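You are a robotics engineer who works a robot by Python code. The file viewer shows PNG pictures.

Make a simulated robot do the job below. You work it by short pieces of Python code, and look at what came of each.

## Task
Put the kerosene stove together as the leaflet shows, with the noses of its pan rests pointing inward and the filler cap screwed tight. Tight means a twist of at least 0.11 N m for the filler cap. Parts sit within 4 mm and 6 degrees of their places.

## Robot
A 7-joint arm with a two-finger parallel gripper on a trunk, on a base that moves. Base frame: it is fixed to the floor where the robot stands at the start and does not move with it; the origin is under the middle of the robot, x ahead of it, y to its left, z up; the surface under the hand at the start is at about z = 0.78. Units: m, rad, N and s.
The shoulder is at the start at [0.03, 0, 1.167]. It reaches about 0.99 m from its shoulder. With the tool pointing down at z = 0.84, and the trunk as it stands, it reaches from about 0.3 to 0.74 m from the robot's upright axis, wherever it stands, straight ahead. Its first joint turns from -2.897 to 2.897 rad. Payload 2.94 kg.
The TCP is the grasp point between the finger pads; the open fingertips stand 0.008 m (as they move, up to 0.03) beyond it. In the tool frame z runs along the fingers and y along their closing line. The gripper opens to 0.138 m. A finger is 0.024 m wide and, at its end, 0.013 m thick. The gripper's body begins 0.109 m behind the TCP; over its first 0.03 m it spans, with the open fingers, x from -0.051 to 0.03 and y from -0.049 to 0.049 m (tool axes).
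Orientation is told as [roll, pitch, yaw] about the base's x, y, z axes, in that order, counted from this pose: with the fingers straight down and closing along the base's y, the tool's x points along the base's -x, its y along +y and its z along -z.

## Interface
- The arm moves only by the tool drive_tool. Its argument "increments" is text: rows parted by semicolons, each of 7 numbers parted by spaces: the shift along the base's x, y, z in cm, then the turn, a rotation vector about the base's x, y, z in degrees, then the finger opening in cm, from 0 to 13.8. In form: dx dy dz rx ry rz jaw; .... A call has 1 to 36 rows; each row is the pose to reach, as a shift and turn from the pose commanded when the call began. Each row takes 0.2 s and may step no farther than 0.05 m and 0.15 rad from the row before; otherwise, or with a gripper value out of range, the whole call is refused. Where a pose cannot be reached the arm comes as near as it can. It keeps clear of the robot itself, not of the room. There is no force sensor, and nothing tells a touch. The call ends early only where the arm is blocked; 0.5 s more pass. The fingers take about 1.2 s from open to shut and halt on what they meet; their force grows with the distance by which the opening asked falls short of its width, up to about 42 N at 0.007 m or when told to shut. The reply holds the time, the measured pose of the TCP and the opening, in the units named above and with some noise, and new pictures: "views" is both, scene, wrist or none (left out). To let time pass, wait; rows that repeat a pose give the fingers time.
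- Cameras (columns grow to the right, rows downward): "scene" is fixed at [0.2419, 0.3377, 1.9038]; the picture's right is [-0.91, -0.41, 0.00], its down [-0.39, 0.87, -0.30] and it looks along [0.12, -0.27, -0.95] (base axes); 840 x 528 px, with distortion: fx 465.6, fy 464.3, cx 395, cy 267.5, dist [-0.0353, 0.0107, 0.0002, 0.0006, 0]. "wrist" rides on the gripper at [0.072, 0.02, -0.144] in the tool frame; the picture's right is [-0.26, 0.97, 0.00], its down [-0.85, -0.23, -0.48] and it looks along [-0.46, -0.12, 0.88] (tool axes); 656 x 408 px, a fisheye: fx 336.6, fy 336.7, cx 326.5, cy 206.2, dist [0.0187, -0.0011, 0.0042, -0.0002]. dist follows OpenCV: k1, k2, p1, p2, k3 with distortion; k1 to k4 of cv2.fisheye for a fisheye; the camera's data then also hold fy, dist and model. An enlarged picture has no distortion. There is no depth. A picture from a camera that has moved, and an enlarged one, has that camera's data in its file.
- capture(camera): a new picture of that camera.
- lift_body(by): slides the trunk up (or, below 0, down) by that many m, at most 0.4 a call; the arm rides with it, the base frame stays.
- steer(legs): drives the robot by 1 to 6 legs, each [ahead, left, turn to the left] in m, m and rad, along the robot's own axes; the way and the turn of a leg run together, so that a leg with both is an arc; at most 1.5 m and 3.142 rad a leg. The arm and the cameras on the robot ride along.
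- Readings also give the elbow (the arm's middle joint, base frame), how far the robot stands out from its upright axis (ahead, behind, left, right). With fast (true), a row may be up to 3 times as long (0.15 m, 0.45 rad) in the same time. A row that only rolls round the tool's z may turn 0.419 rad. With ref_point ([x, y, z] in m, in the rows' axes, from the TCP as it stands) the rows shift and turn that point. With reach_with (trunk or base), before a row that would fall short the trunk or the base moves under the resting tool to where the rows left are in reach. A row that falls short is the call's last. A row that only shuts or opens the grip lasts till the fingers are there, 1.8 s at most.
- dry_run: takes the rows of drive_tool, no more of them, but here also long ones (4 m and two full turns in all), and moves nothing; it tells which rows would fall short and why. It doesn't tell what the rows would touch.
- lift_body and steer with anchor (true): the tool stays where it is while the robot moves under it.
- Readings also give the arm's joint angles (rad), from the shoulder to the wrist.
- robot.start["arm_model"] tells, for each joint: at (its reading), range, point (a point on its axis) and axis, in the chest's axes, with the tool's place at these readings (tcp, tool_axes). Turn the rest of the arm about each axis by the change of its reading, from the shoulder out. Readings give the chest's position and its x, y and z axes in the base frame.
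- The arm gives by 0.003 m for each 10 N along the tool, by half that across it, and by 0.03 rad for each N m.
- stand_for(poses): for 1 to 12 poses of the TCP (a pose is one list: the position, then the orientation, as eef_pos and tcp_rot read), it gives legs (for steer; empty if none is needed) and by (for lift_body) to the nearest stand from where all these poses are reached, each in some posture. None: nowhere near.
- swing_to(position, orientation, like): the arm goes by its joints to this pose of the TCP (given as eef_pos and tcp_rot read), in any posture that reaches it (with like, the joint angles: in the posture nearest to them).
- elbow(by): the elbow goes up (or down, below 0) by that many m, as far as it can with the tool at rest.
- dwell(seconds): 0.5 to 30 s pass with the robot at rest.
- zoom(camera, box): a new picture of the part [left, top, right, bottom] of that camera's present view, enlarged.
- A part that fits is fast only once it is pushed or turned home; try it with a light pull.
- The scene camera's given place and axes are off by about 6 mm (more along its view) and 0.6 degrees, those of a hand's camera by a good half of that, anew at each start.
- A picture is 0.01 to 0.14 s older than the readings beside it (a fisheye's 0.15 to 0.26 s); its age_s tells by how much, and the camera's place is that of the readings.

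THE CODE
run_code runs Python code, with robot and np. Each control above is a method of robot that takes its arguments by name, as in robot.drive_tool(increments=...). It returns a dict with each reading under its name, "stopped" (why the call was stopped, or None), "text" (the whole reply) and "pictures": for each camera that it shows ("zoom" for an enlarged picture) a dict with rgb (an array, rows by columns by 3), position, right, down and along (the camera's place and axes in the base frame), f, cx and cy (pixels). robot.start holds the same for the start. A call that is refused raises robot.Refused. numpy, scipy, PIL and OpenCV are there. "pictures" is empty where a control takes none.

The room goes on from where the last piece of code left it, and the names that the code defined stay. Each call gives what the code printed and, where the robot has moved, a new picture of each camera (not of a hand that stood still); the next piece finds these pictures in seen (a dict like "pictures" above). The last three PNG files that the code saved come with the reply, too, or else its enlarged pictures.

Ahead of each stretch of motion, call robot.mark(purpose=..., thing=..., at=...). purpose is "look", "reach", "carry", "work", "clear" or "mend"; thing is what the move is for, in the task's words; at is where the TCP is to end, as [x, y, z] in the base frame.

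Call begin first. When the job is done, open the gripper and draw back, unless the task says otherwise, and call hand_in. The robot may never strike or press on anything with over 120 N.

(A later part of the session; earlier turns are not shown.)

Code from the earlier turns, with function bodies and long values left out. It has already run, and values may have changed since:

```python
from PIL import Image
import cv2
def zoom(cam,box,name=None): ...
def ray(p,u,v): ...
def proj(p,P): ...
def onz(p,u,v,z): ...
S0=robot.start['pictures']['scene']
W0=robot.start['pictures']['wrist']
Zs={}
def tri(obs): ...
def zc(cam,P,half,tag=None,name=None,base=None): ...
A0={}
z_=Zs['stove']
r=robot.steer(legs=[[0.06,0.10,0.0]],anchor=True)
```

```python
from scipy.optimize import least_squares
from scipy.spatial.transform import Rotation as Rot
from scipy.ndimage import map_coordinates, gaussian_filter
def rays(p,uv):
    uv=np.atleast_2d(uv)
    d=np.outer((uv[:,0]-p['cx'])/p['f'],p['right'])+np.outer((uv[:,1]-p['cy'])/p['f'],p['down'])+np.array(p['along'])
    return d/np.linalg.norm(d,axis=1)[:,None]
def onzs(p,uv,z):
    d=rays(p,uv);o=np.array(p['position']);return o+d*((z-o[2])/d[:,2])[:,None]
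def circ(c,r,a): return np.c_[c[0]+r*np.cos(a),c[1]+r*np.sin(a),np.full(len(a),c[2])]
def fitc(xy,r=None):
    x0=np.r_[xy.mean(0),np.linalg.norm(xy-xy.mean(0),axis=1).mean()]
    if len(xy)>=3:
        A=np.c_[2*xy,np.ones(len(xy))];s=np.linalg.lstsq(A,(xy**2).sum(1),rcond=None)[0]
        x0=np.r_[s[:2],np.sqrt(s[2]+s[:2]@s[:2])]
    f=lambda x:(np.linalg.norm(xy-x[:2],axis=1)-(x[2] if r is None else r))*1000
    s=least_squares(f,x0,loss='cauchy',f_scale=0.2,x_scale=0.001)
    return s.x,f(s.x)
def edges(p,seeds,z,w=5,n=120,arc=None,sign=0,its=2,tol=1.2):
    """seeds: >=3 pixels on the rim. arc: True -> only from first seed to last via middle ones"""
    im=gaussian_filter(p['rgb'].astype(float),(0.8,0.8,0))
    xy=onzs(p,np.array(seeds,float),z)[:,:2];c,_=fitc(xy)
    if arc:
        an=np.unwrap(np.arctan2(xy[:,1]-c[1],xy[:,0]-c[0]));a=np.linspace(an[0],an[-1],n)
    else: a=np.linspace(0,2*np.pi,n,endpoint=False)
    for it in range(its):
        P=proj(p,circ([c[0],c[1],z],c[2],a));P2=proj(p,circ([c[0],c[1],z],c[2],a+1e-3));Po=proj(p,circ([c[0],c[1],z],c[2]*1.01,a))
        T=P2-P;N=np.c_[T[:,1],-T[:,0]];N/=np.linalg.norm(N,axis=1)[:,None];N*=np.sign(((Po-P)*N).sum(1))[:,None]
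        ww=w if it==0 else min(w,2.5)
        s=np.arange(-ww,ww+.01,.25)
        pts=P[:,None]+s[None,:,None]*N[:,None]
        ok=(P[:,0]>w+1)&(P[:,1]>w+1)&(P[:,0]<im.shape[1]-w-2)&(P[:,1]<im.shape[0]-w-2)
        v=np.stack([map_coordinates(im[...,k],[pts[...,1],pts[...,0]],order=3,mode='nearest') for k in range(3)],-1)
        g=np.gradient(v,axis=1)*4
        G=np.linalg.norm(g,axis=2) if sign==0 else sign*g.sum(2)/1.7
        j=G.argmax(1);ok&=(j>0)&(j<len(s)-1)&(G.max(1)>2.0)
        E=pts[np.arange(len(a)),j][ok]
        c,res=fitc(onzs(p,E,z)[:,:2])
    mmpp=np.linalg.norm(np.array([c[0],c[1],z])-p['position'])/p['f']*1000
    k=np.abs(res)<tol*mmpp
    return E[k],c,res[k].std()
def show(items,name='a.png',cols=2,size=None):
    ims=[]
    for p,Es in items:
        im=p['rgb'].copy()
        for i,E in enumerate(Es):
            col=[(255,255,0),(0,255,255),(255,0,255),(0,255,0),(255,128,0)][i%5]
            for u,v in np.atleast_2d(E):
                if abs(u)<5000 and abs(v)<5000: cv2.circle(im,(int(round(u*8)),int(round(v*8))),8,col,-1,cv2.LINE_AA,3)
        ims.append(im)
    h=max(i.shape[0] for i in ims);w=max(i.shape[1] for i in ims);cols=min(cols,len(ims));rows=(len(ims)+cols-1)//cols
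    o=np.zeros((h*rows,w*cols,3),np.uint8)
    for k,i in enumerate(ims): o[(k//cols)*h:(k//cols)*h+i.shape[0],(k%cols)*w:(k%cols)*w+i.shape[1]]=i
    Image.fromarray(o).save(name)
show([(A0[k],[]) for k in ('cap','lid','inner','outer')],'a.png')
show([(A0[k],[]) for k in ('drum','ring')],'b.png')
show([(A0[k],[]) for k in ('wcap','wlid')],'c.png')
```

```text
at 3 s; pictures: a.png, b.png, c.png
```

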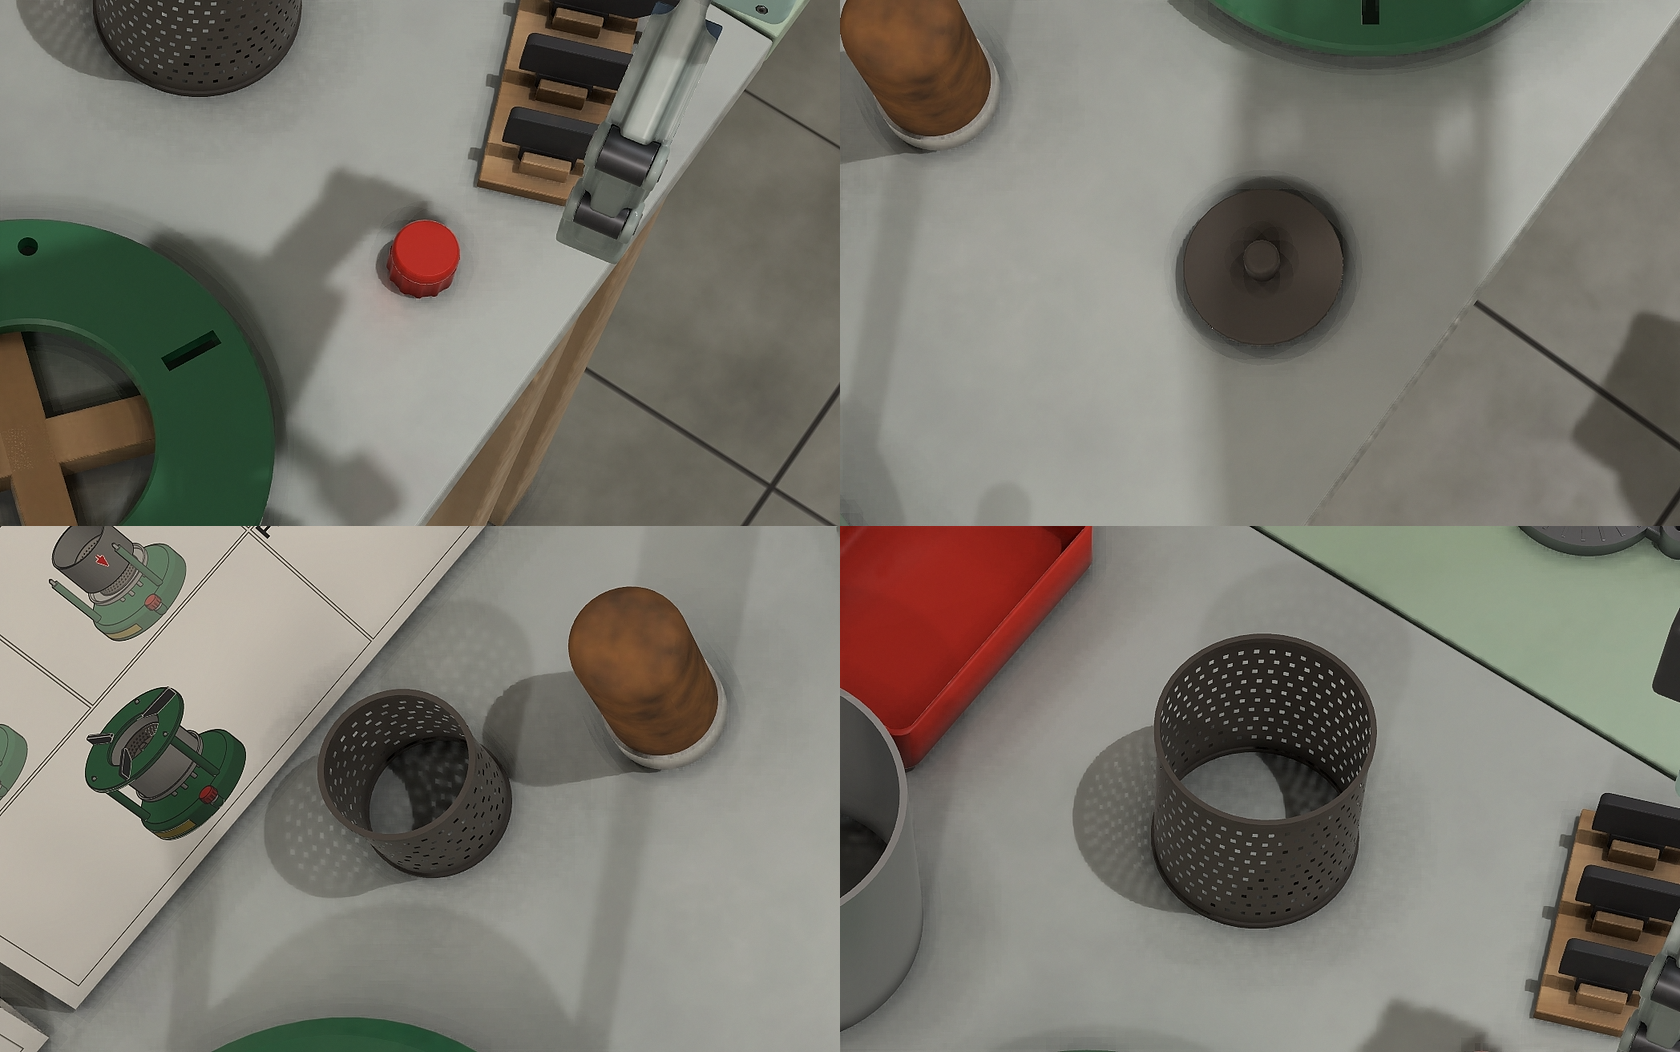

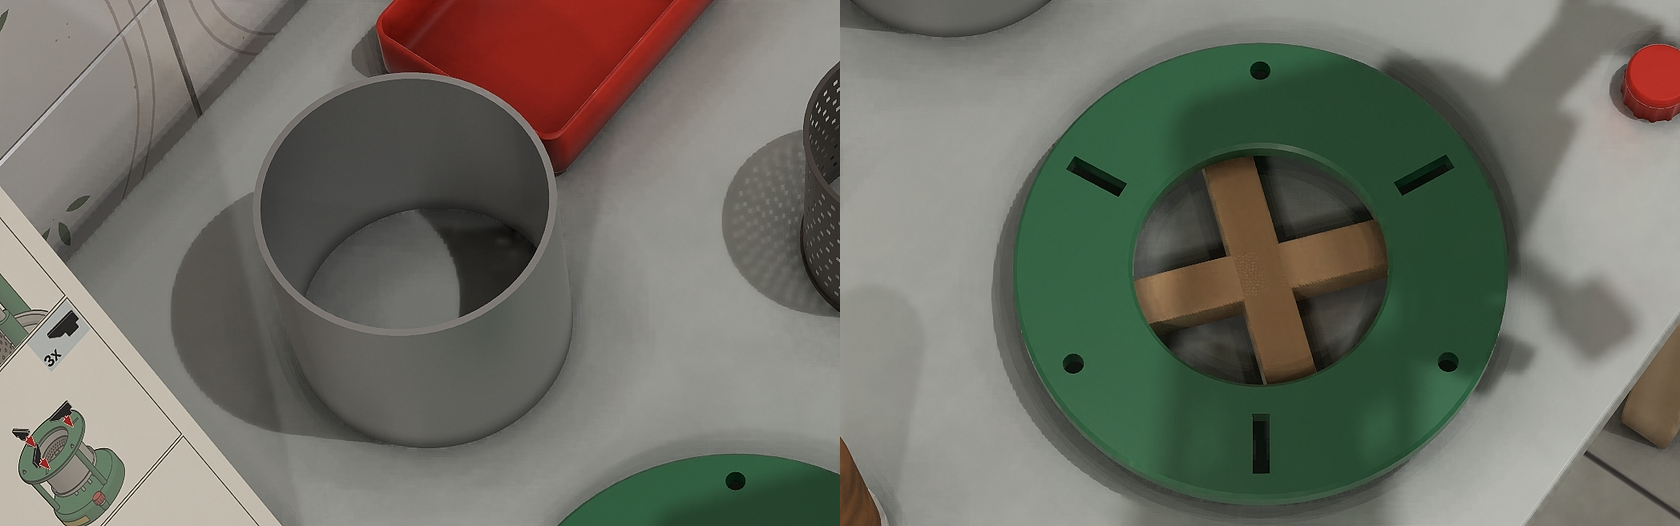

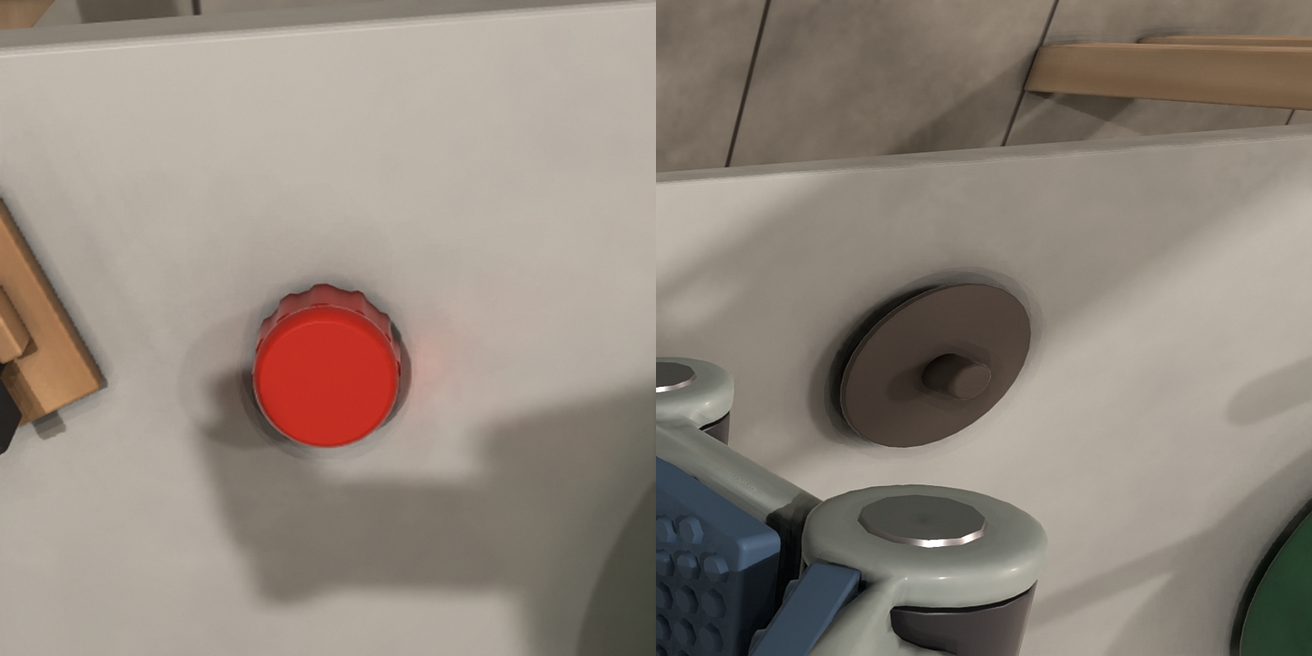

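```python
PAR={};PRI={};OBS=[];FEAT={}
def par(n,v,sig=None):
    PAR[n]=np.atleast_1d(np.array(v,float))
    if sig is not None: PRI[n]=(PAR[n].copy(),np.ones_like(PAR[n])*sig)
par('s_r',[0,0,0],0.008);par('s_t',[0,0,0],[0.005,0.005,0.008]);par('w_r',[0,0,0],0.005);par('w_t',[0,0,0],0.003)
def iswrist(p): return abs(p['position'][2]-1.9038)>0.01
def pkey(p): return 'k%.4f_%.4f_%.4f_%.4f'%(*p['position'],p['right'][0])
def corr(p,P=None):
    P=P or PAR
    R=np.array([p['right'],p['down'],p['along']]).T
    q={k:v for k,v in p.items()}
    if iswrist(p):
        pos=np.array(p['position'])+R@P['w_t'];R=R@Rot.from_rotvec(P['w_r']).as_matrix()
        k=pkey(p)
        if k in P: pos=pos+P[k][:3];R=Rot.from_rotvec(P[k][3:]).as_matrix()@R
    else:
        pos=np.array(p['position'])+R@P['s_t'];R=R@Rot.from_rotvec(P['s_r']).as_matrix()
    q['position']=pos;q['right'],q['down'],q['along']=R.T
    return q
POSESIG=[0.0006]*3+[0.001]*3
def reg(p):
    if iswrist(p) and pkey(p) not in PAR: par(pkey(p),np.zeros(6),POSESIG)
def addc(f,p,seeds=None,arc=None,w=5,sign=0,n=120,sig=0.6,tol=1.2):
    q=corr(p);c=FEAT[f](PAR)
    if seeds is None: seeds=proj(q,circ(c[:3],c[3],np.radians(np.linspace(*arc,7) if arc else np.arange(0,360,60))))
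    E,cc,sd=edges(q,seeds,c[2],w=w,arc=arc,sign=sign,n=n,tol=tol)
    reg(p);OBS.append(dict(t='c',f=f,p=p,E=E[::max(1,len(E)//40)],sig=sig))
    print(f,len(E),cc,'sd %.2f'%sd)
    return E
def addp(f,p,uv,sig=0.8):
    reg(p);OBS.append(dict(t='p',f=f,p=p,E=np.array([uv],float),sig=sig));return np.array([uv],float)
def resid(o,P,cache=None):
    k=pkey(o['p'])
    if cache is not None and k in cache:
        q=dict(o['p']);q.update(cache[k])
    else:
        q=corr(o['p'],P)
        if cache is not None: cache[k]={kk:q[kk] for kk in ('position','right','down','along')}
    c=FEAT[o['f']](P)
    if o['t']=='p': return (proj(q,c[:3])-o['E']).ravel()
    X=onzs(q,o['E'],c[2]);a=np.arctan2(X[:,1]-c[1],X[:,0]-c[0])
    A=proj(q,circ(c[:3],c[3],a));T=proj(q,circ(c[:3],c[3],a+1e-3))-A;T/=np.linalg.norm(T,axis=1)[:,None]
    d=o['E']-A
    return d[:,0]*T[:,1]-d[:,1]*T[:,0]
class Rec(dict):
    def __init__(s,d): super().__init__(d);s.used=set()
    def __getitem__(s,k): s.used.add(k);return super().__getitem__(k)
COV={}
def solve(free=None,its=12,verbose=True,obs=None):
    obs=OBS if obs is None else obs
    deps=[]
    for o in obs:
        R_=Rec(PAR);resid(o,R_);deps.append(R_.used)
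    names=[n for n in PAR if any(n in d for d in deps) and (free is None or n in free)]
    idx={};k=0
    for n in names: idx[n]=k;k+=len(PAR[n])
    for it in range(its):
        Hm=np.eye(k)*1e-2;g=np.zeros(k)
        for o,d in zip(obs,deps):
            r0=resid(o,PAR)
            wt=(1/o['sig'])*(np.sqrt(6/max(6,len(r0))))/np.sqrt(1+(r0/(3*o['sig']))**2*(it>3))
            cols=[];J=[]
            for n in d:
                if n not in idx: continue
                for j in range(len(PAR[n])):
                    PAR[n][j]+=1e-6;J.append((resid(o,PAR)-r0)/1e-6);PAR[n][j]-=1e-6;cols.append(idx[n]+j)
            if not cols: continue
            J=np.array(J).T*wt[:,None];Hm[np.ix_(cols,cols)]+=J.T@J;g[cols]+=J.T@(r0*wt)
        for n in names:
            if n in PRI:
                s=slice(idx[n],idx[n]+len(PAR[n]));Hm[s,s]+=np.diag(1/PRI[n][1]**2);g[s]+=(PAR[n]-PRI[n][0])/PRI[n][1]**2
        dx=-np.linalg.solve(Hm,g)
        for n in names: PAR[n]+=dx[idx[n]:idx[n]+len(PAR[n])]
        if it>4 and np.abs(dx).max()<2e-5: break
    sd=np.sqrt(np.diag(np.linalg.inv(Hm)))
    for n in names: COV[n]=sd[idx[n]:idx[n]+len(PAR[n])]
    if verbose:
        for n in names:
            if verbose is True or n in verbose: print(n,PAR[n],'+-',np.round(COV[n]*1000,1))
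        bad=[(i,o['f'],round(float(np.sqrt(np.mean(resid(o,PAR)**2))),1)) for i,o in enumerate(obs) if np.sqrt(np.mean(resid(o,PAR)**2))>1.8*o['sig']]
        print('bad',bad)
par('tz',0.78,0.004)
def cyl(name,xy,h,r):
    par(name,xy);par(name+'_hr',[h,r])
    FEAT[name+'_top']=lambda P:np.r_[P[name],P['tz'][0]+P[name+'_hr'][0],P[name+'_hr'][1]]
    FEAT[name+'_bot']=lambda P:np.r_[P[name],P['tz'][0],P[name+'_hr'][1]]
cyl('outer',[0.472,-0.36],0.085,0.046);cyl('inner',[0.648,0.19],0.07,0.032);cyl('drum',[0.673,-0.22],0.1,0.063);cyl('cap',[0.314,-0.259],0.02,0.015);cyl('lid',[0.404,0.119],0.008,0.033)
par('knob_hr',[0.022,0.007]);FEAT['knob_top']=lambda P:np.r_[P['lid'],P['tz'][0]+P['knob_hr'][0],P['knob_hr'][1]]
par('ring',[0.446,-0.092,0.81,-1.1]);par('ring_g',[0.09,0.004,0.104,0.052,0.062,0.086,0.0035])
def ringpt(P,r,a,t=0,n='ring'):
    c=P[n];a=c[3]+a
    return np.r_[c[0]+r*np.cos(a)-t*np.sin(a),c[1]+r*np.sin(a)+t*np.cos(a),c[2]]
for i in range(3):
    FEAT['hole%d'%i]=lambda P,i=i:np.r_[ringpt(P,P['ring_g'][0],i*2*np.pi/3),P['ring_g'][1]]
it=[]
p=A0['outer'];it.append((p,[addc('outer_top',p,[(314,205),(425,108),(536,205),(425,299)],w=4,sign=0),addc('outer_bot',p,[(314,320),(360,386),(420,401),(480,384),(517,322)],arc=True)]))
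p=A0['inner'];it.append((p,[addc('inner_top',p,[(318,240),(400,163),(476,238),(394,315)],w=3),addc('inner_bot',p,[(380,329),(435,352),(490,327),(511,275)],arc=True)]))
p=A0['drum'];it.append((p,[addc('drum_top',p,[(253,205),(410,72),(557,200),(405,336)],w=3),addc('drum_bot',p,[(305,372),(370,433),(440,447),(520,418),(570,345)],arc=True)]))
p=A0['lid'];it.append((p,[addc('lid_top',p,[(343,268),(423,189),(503,266),(423,345)],w=3),addc('knob_top',p,[(403,259),(421,240),(439,259),(421,278)],w=3)]))
show(it,'a.png');it=[]
p=A0['wouter'];it.append((p,[addc('outer_top',p,[(152,455),(365,303),(585,475),(385,622)],w=4),addc('outer_bot',p,[(222,195),(290,110),(395,85),(510,125),(583,225)],arc=True)]))
p=A0['wlid'];it.append((p,[addc('lid_top',p,[(186,400),(320,284),(374,335),(250,446)],w=4),addc('knob_top',p,[(292,383),(316,363),(335,377),(311,399)],w=3)]))
p=A0['wcap'];it.append((p,[addc('cap_top',p,[(255,376),(326,306),(398,376),(326,446)],w=3)]))
p=A0['cap'];it.append((p,[addc('cap_top',p,[(391,252),(426,220),(459,251),(425,283)],w=3)]))
show(it,'b.png');it=[]
print(onz(A0['ring'],420,70,0.81),onz(A0['ring'],608,362,0.81),onz(A0['ring'],233,363,0.81))
```

```text
outer_top 113 [ 0.4742 -0.3643  0.0538] sd 0.08
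outer_bot 120 [ 0.4725 -0.3594  0.0533] sd 0.07
inner_top 113 [0.653  0.1884 0.0344] sd 0.12
inner_bot 119 [0.6529 0.1884 0.0342] sd 0.06
drum_top 119 [ 0.6748 -0.2208  0.0716] sd 0.08
drum_bot 98 [ 0.6713 -0.2169  0.0703] sd 0.19
lid_top 104 [0.4037 0.1195 0.0362] sd 0.20
knob_top 109 [0.4038 0.1194 0.0085] sd 0.23
outer_top 91 [ 0.4878 -0.3536  0.0537] sd 0.19
outer_bot 119 [ 0.4824 -0.3504  0.0526] sd 0.09
lid_top 70 [0.4089 0.1251 0.0369] sd 0.34
knob_top 85 [0.4123 0.1301 0.0077] sd 0.23
cap_top 98 [ 0.3223 -0.2626  0.0164] sd 0.13
cap_top 80 [ 0.3129 -0.2661  0.0169] sd 0.26
[ 0.488  -0.1848  0.81  ] [ 0.3469 -0.0836  0.81  ] [ 0.5049 -0.0121  0.81  ]
at 3 s; pictures: a.png, b.png
```

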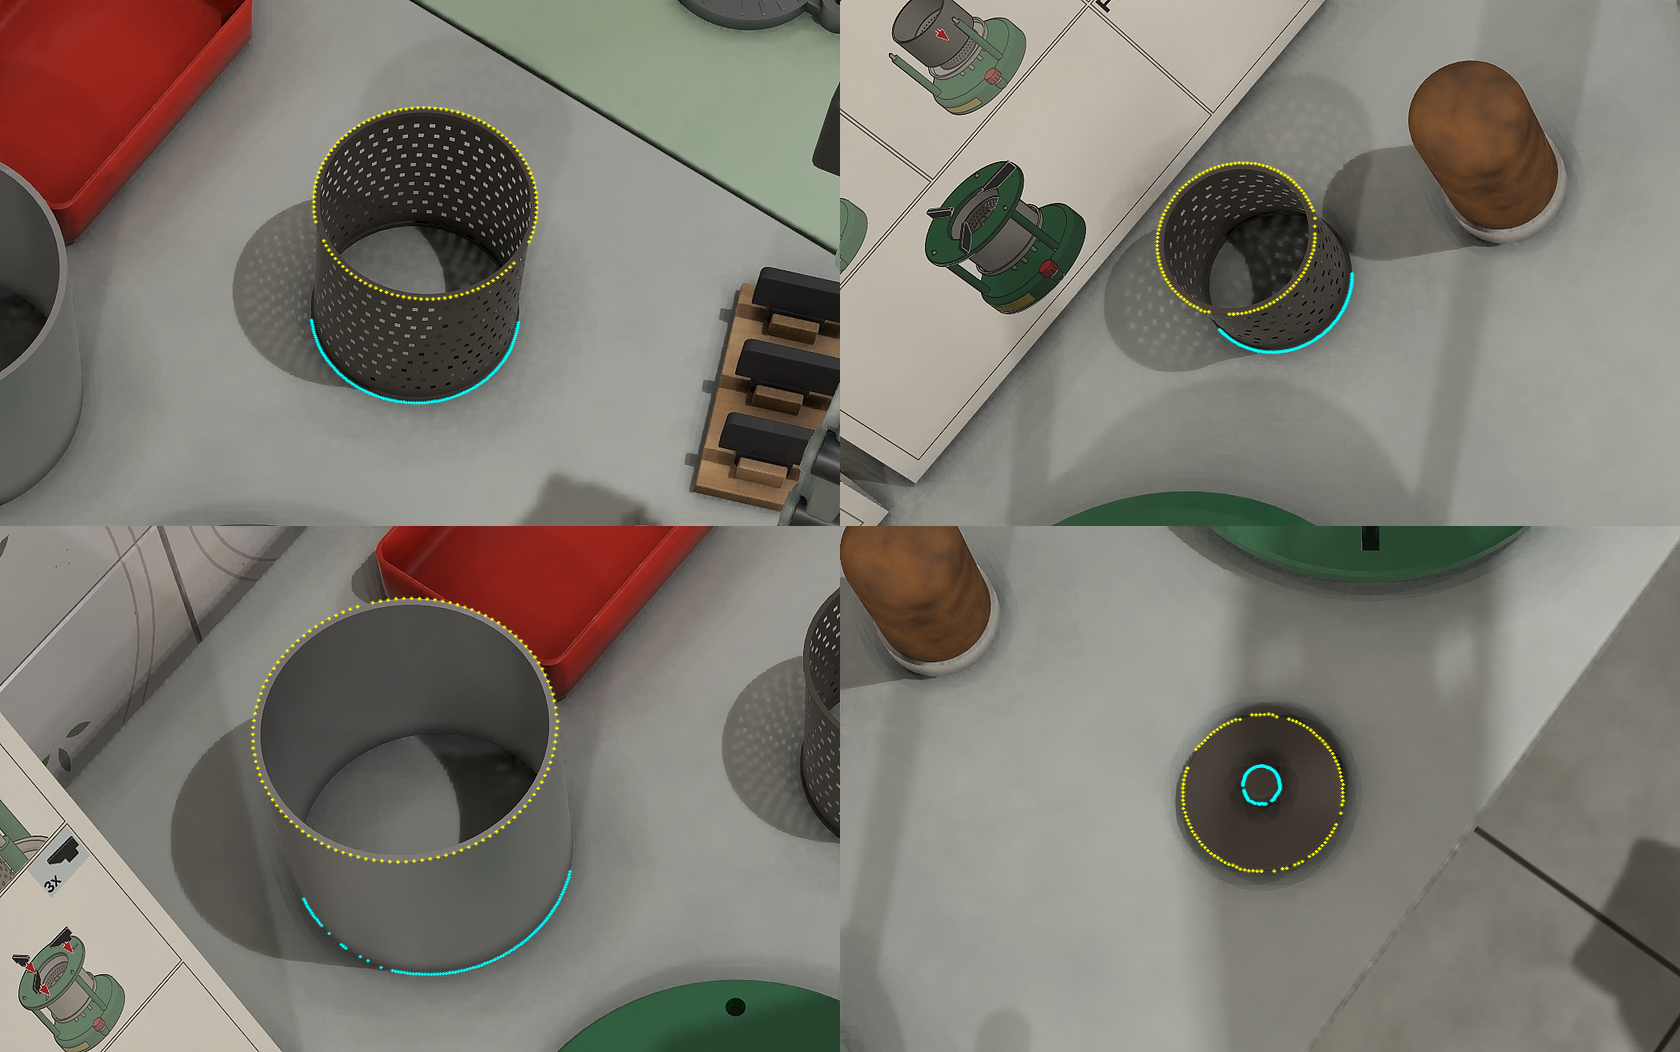

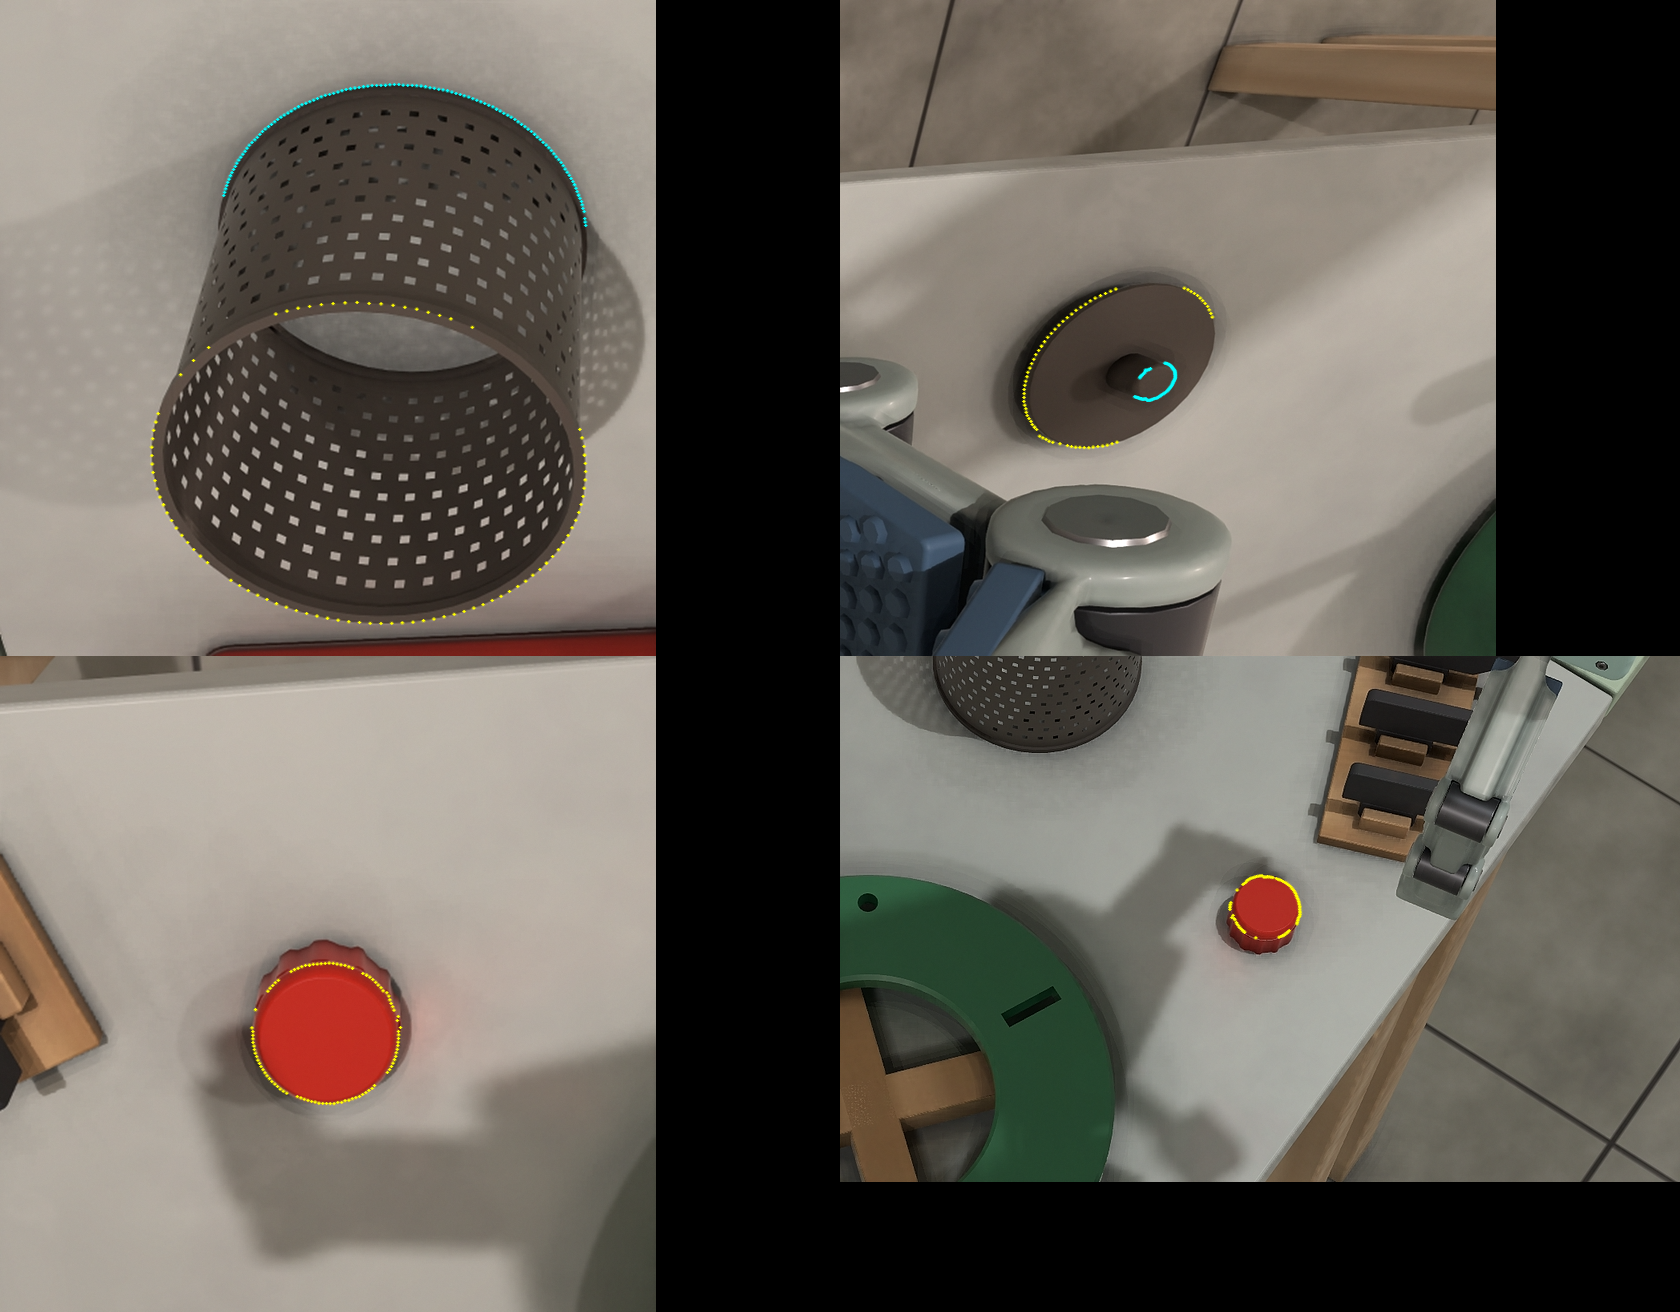

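```python
PAR['ring'][:]=[0.4466,-0.0935,0.81,np.arctan2(-0.0913,0.0414)];PAR['ring_g'][:]=[0.1002,0.0047,0.117,0.06,0.07,0.097,0.004]
for i in range(3):
    for j,(rk,sg) in enumerate([(4,1),(4,-1),(5,1),(5,-1)]):
        FEAT['slot%d_%d'%(i,j)]=lambda P,i=i,rk=rk,sg=sg:ringpt(P,P['ring_g'][rk],i*2*np.pi/3+np.pi/3,sg*P['ring_g'][6])
it=[]
def cs(u,v,a,b): return [(u-a,v),(u,v-b),(u+a,v),(u,v+b)]
p=A0['ring'];it.append((p,[addc('hole0',p,cs(420,70,10,9),w=3,n=40,sign=1),addc('hole1',p,cs(233,363,10,10),w=3,n=40,sign=1),addc('hole2',p,cs(608,362,10,10),w=3,n=40,sign=1)]))
p=A0['wring'];it.append((p,[addc('hole0',p,cs(101,453,10,8),w=3,n=40,sign=1)]))
# stove
par('st',[0.582,0.402,np.arctan2(0.319-0.402,0.520-0.582)])
par('tip',[0.1,1.0,0.002]);par('sho',[0.985,0.008]);par('wick',[0.043,0.875,0.0,0.003])
def stpt(P,r,a,z): c=P['st'];return np.r_[c[0]+r*np.cos(c[2]+a),c[1]+r*np.sin(c[2]+a),z]
for i in range(3):
    FEAT['tip%d'%i]=lambda P,i=i:stpt(P,P['ring_g'][0],i*2*np.pi/3,P['tip'][1])
    FEAT['sho%d'%i]=lambda P,i=i:np.r_[stpt(P,P['ring_g'][0],i*2*np.pi/3,P['sho'][0]),P['sho'][1]]
for i in range(10):
    FEAT['wick%d'%i]=lambda P,i=i:stpt(P,P['wick'][0],P['wick'][2]+i*np.pi/5,P['wick'][1])
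def stc(n,z,r): par(n,[z,r]);FEAT[n]=lambda P:np.r_[P['st'][:2],P[n]]
stc('tray_o',0.875,0.08);stc('tray_i',0.875,0.077);stc('tank',0.78,0.117)
par('neck',[0.448,0.326,0.85]);par('neck_r',[0.008,0.011]);FEAT['neck_i']=lambda P:np.r_[P['neck'],P['neck_r'][0]]
p=A0['stove']
Es=[addp('tip0',p,(555,123)),addp('tip1',p,(137,117)),addp('tip2',p,(298,501))]
Es.append(addc('tray_o',p,[(253,275),(430,94),(602,268),(425,445)],w=3))
def blob(p,u,v,r=12,dark=False):
    im=p['rgb'].astype(float).sum(2);u0,v0=int(round(u)),int(round(v))
    s=im[v0-r:v0+r+1,u0-r:u0+r+1]
    if dark: s=-s
    yy,xx=np.mgrid[-r:r+1,-r:r+1];m=(xx**2+yy**2)<=r*r
    th=(np.percentile(s[m],92)+np.percentile(s[m],25))/2
    wgt=np.clip((s-th)/20+0.5,0,1)*m
    return u0+(wgt*xx).sum()/wgt.sum(),v0+(wgt*yy).sum()/wgt.sum()
wk=[blob(p,*uv) for uv in [(514,228),(479,184),(425,171),(370,194),(335,245),(334,303),(368,349),(423,362),(480,338),(514,287)]]
X=onzs(p,np.array(wk),0.875);print(np.degrees(np.arctan2(X[:,1]-X[:,1].mean(),X[:,0]-X[:,0].mean())-PAR['st'][2]),X.mean(0),np.linalg.norm(X-X.mean(0),axis=1))
it.append((p,Es+[np.array(wk)]))
p=A0['neck'];it.append((p,[addc('neck_i',p,cs(471,307,22,23),w=3,n=60,sign=1)]))
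show(it,'a.png')
for k in ('ring','wring'):
    print(k,[proj(A0[k],FEAT['slot%d_%d'%(i,j)](PAR))[0].round() for i in range(3) for j in range(4)])
```

```text
hole0 40 [ 0.4882 -0.1846  0.0049] sd 0.05
hole1 40 [ 0.5049 -0.012   0.0049] sd 0.05
hole2 40 [ 0.3471 -0.0838  0.0049] sd 0.08
hole0 40 [ 0.4951 -0.179   0.0048] sd 0.04
tray_o 85 [0.5827 0.4007 0.0815] sd 0.26
[ -5.8012  30.186   66.2686 102.1888 138.212  174.2032 210.1677 246.2582 282.2805 -41.8144] [0.5842 0.4009 0.875 ] [0.0441 0.0441 0.0442 0.0441 0.0441 0.0442 0.0441 0.0441 0.0442 0.0442]
neck_i 56 [0.4483 0.3266 0.0086] sd 0.04
ring [array([287., 201.]), array([296., 188.]), array([239., 175.]), array([247., 162.]), array([429., 403.]), array([412., 403.]), array([429., 458.]), array([412., 458.]), array([544., 187.]), array([553., 200.]), array([593., 161.]), array([602., 174.])]
wring [array([284., 452.]), array([267., 454.]), array([282., 497.]), array([265., 499.]), array([430., 224.]), array([438., 238.]), array([493., 185.]), array([501., 199.]), array([132., 282.]), array([141., 266.]), array([ 75., 262.]), array([ 84., 246.])]
at 3 s; pictures: a.png
```

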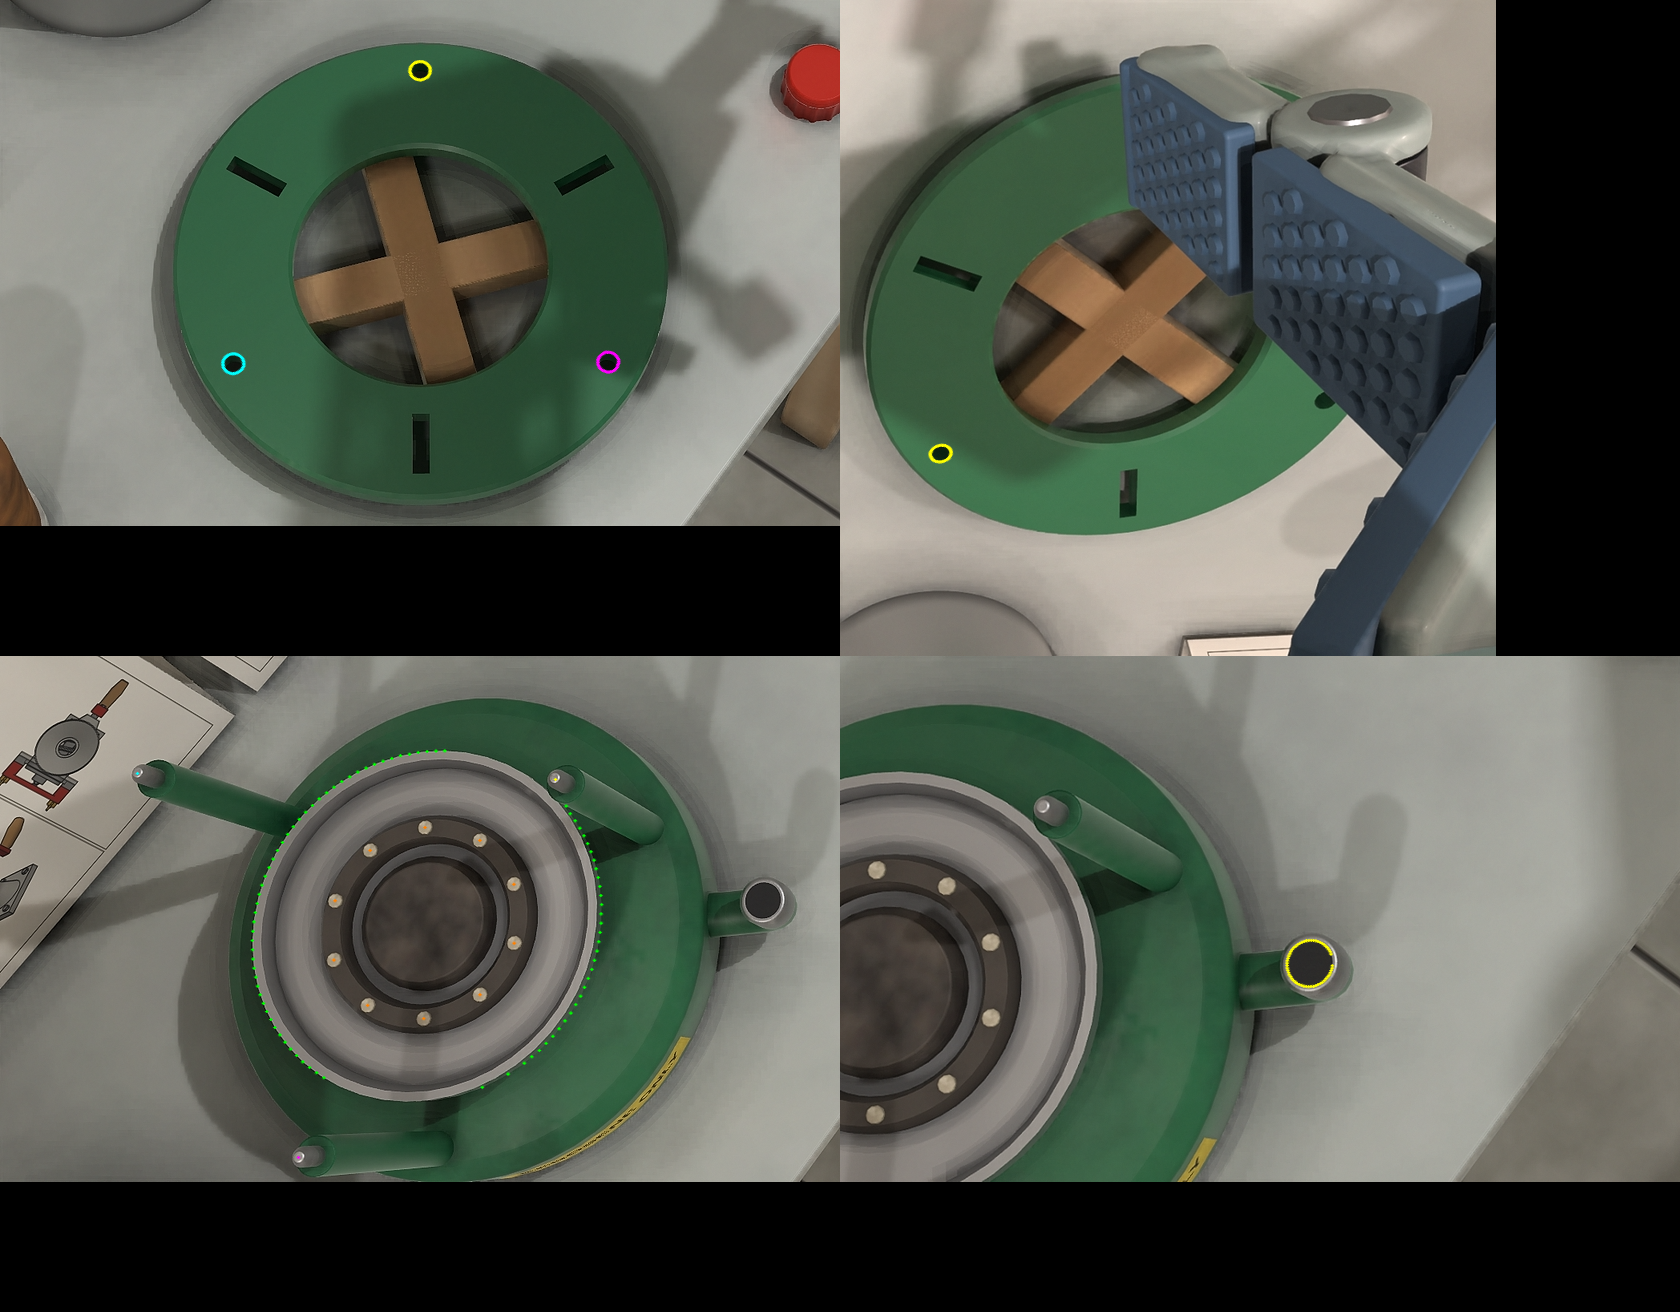

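```python
OBS[:]=[o for o in OBS if o['f']!='tray_o']
PAR['wick'][2]=np.radians(-5.8)
p=A0['stove']
for i,uv in enumerate(wk): addp('wick%d'%i,p,uv,sig=0.6)
it=[(p,[addc('tray_o',p,[(520,118),(430,94),(300,150),(253,275),(320,420),(425,445),(530,403)],arc=True,w=3,sign=-1)])]
p=A0['ring']
for n,uv in dict(slot0_0=(278,196.5),slot0_1=(286.5,183),slot0_2=(226.5,169),slot0_3=(235,155.5),slot1_0=(429.5,414),slot1_1=(412.5,414),slot1_2=(429.5,473.5),slot1_3=(412.5,473.5),slot2_0=(554.5,181.5),slot2_1=(563,195),slot2_2=(605.5,154),slot2_3=(614,167.5)).items(): addp(n,p,uv,1.0)
p=A0['wring']
for n,uv in dict(slot0_0=(297.5,469),slot0_1=(281,471),slot0_2=(296.5,516),slot0_3=(279.5,518),slot2_0=(134,291.5),slot2_1=(142,276),slot2_2=(73,271.5),slot2_3=(81,255.5)).items(): addp(n,p,uv,1.0)
par('neck',PAR['neck'],[0.05,0.05,0.01]);par('st',PAR['st'],1.0)
par('wick',PAR['wick'],[1,0.02,1,1])
solve()
it.append((A0['ring'],[np.array([proj(corr(A0['ring']),FEAT['slot%d_%d'%(i,j)](PAR))[0] for i in range(3) for j in range(4)])]))
it.append((A0['wring'],[np.array([proj(corr(A0['wring']),FEAT['slot%d_%d'%(i,j)](PAR))[0] for i in range(3) for j in range(4)])]))
show(it)
```

```text
tray_o 120 [0.5838 0.4008 0.0805] sd 0.07
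s_r [-0.0032 -0.0051 -0.0117] +- [1.2 1.9 3.9]
s_t [-0.0001 -0.0039  0.0029] +- [3.4 3.  6.2]
w_r [ 0.0012 -0.0119 -0.0022] +- [2.1 2.5 3.6]
w_t [ 0.0011 -0.0001 -0.0017] +- [2.7 2.6 2.5]
tz [0.7767] +- [3.2]
outer [ 0.4831 -0.3564] +- [3.5 3.4]
outer_hr [0.0922 0.0533] +- [0.7 0.4]
inner [0.6571 0.1932] +- [4.2 3.8]
inner_hr [0.0702 0.0344] +- [0.9 0.3]
drum [ 0.6808 -0.2122] +- [4.2 3.4]
drum_hr [0.1066 0.071 ] +- [0.9 0.5]
cap [ 0.3228 -0.2674] +- [2.9 3. ]
cap_hr [0.0161 0.0168] +- [0.6 0.1]
lid [0.4081 0.1214] +- [3.1 3.2]
lid_hr [0.0075 0.0365] +- [1.1 0.3]
knob_hr [0.0267 0.008 ] +- [1.1 0.1]
ring [ 0.4544 -0.0919  0.8049 -1.1318] +- [3.2 2.9 3.1 4.1]
ring_g [0.1003 0.0049 0.117  0.06   0.0755 0.1041 0.004 ] +- [    0.7     0.1 10000.  10000.      0.5     0.7     0.1]
k0.1797_-0.2186_1.1974_0.2612 [-0.      0.0001  0.0001 -0.0004  0.0002 -0.0002] +- [0.6 0.6 0.6 1.  1.  1. ]
st [ 0.5789  0.4035 -2.1983] +- [4.1 4.6 4.4]
tip [0.1   1.011 0.002] +- [10000.      3.1 10000. ]
wick [ 0.0433  0.8925 -0.1028  0.003 ] +- [  0.3   3.7   2.7 995. ]
tray_o [0.8916 0.0791] +- [3.7 0.6]
neck [0.45   0.3288 0.85  ] +- [ 3.9  4.1 10. ]
neck_r [0.0086 0.011 ] +- [    0.1 10000. ]
bad [(7, 'knob_top', 1.4)]
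at 3 s; pictures: a.png
```

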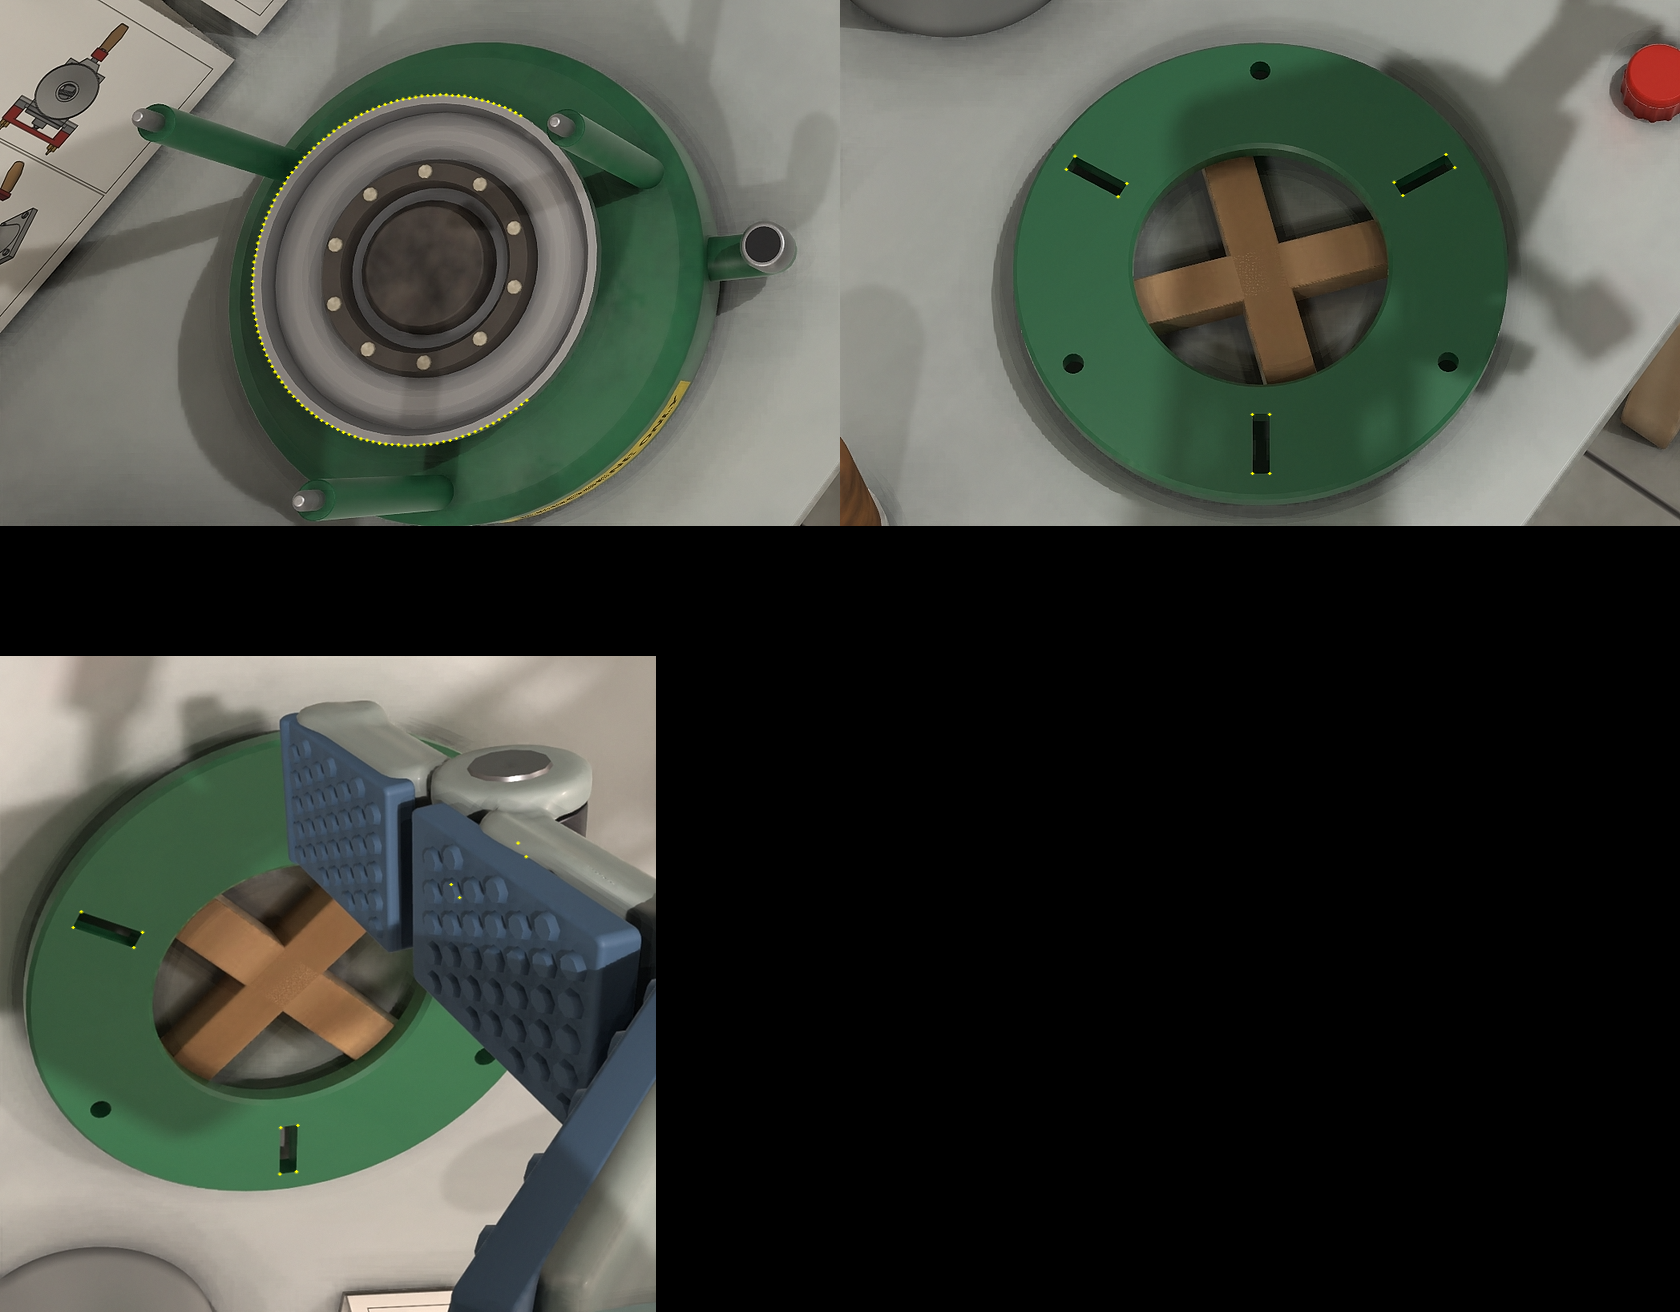

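```python
pg=zoom('scene',[470,50,610,190],'a.png')
q=corr(pg)
T=np.array([0.2505,-0.2367,1.054])
def t2w(v,T,yaw):
    v=np.atleast_2d(v);c,s=np.cos(yaw),np.sin(yaw)
    R=np.array([[-c,-s,0],[-s,c,0],[0,0,-1]]).T
    return T+v@R.T
box=np.array([[x,y,z] for z in (-0.109,-0.139) for x in (-0.051,0.03) for y in (-0.049,0.049)])
show([(pg,[proj(q,t2w(box[:4],T,0)),proj(q,t2w(box[4:],T,0)),proj(q,t2w([[0.072,0.02,-0.144],[0,0,0],[0.012,0.069,0.008],[-0.012,0.069,0.008]],T,0))])],'a.png')
pg2=zoom('scene',[485,85,590,150],'b.png')
```

```text
at 3 s; pictures: a.png, b.png
```

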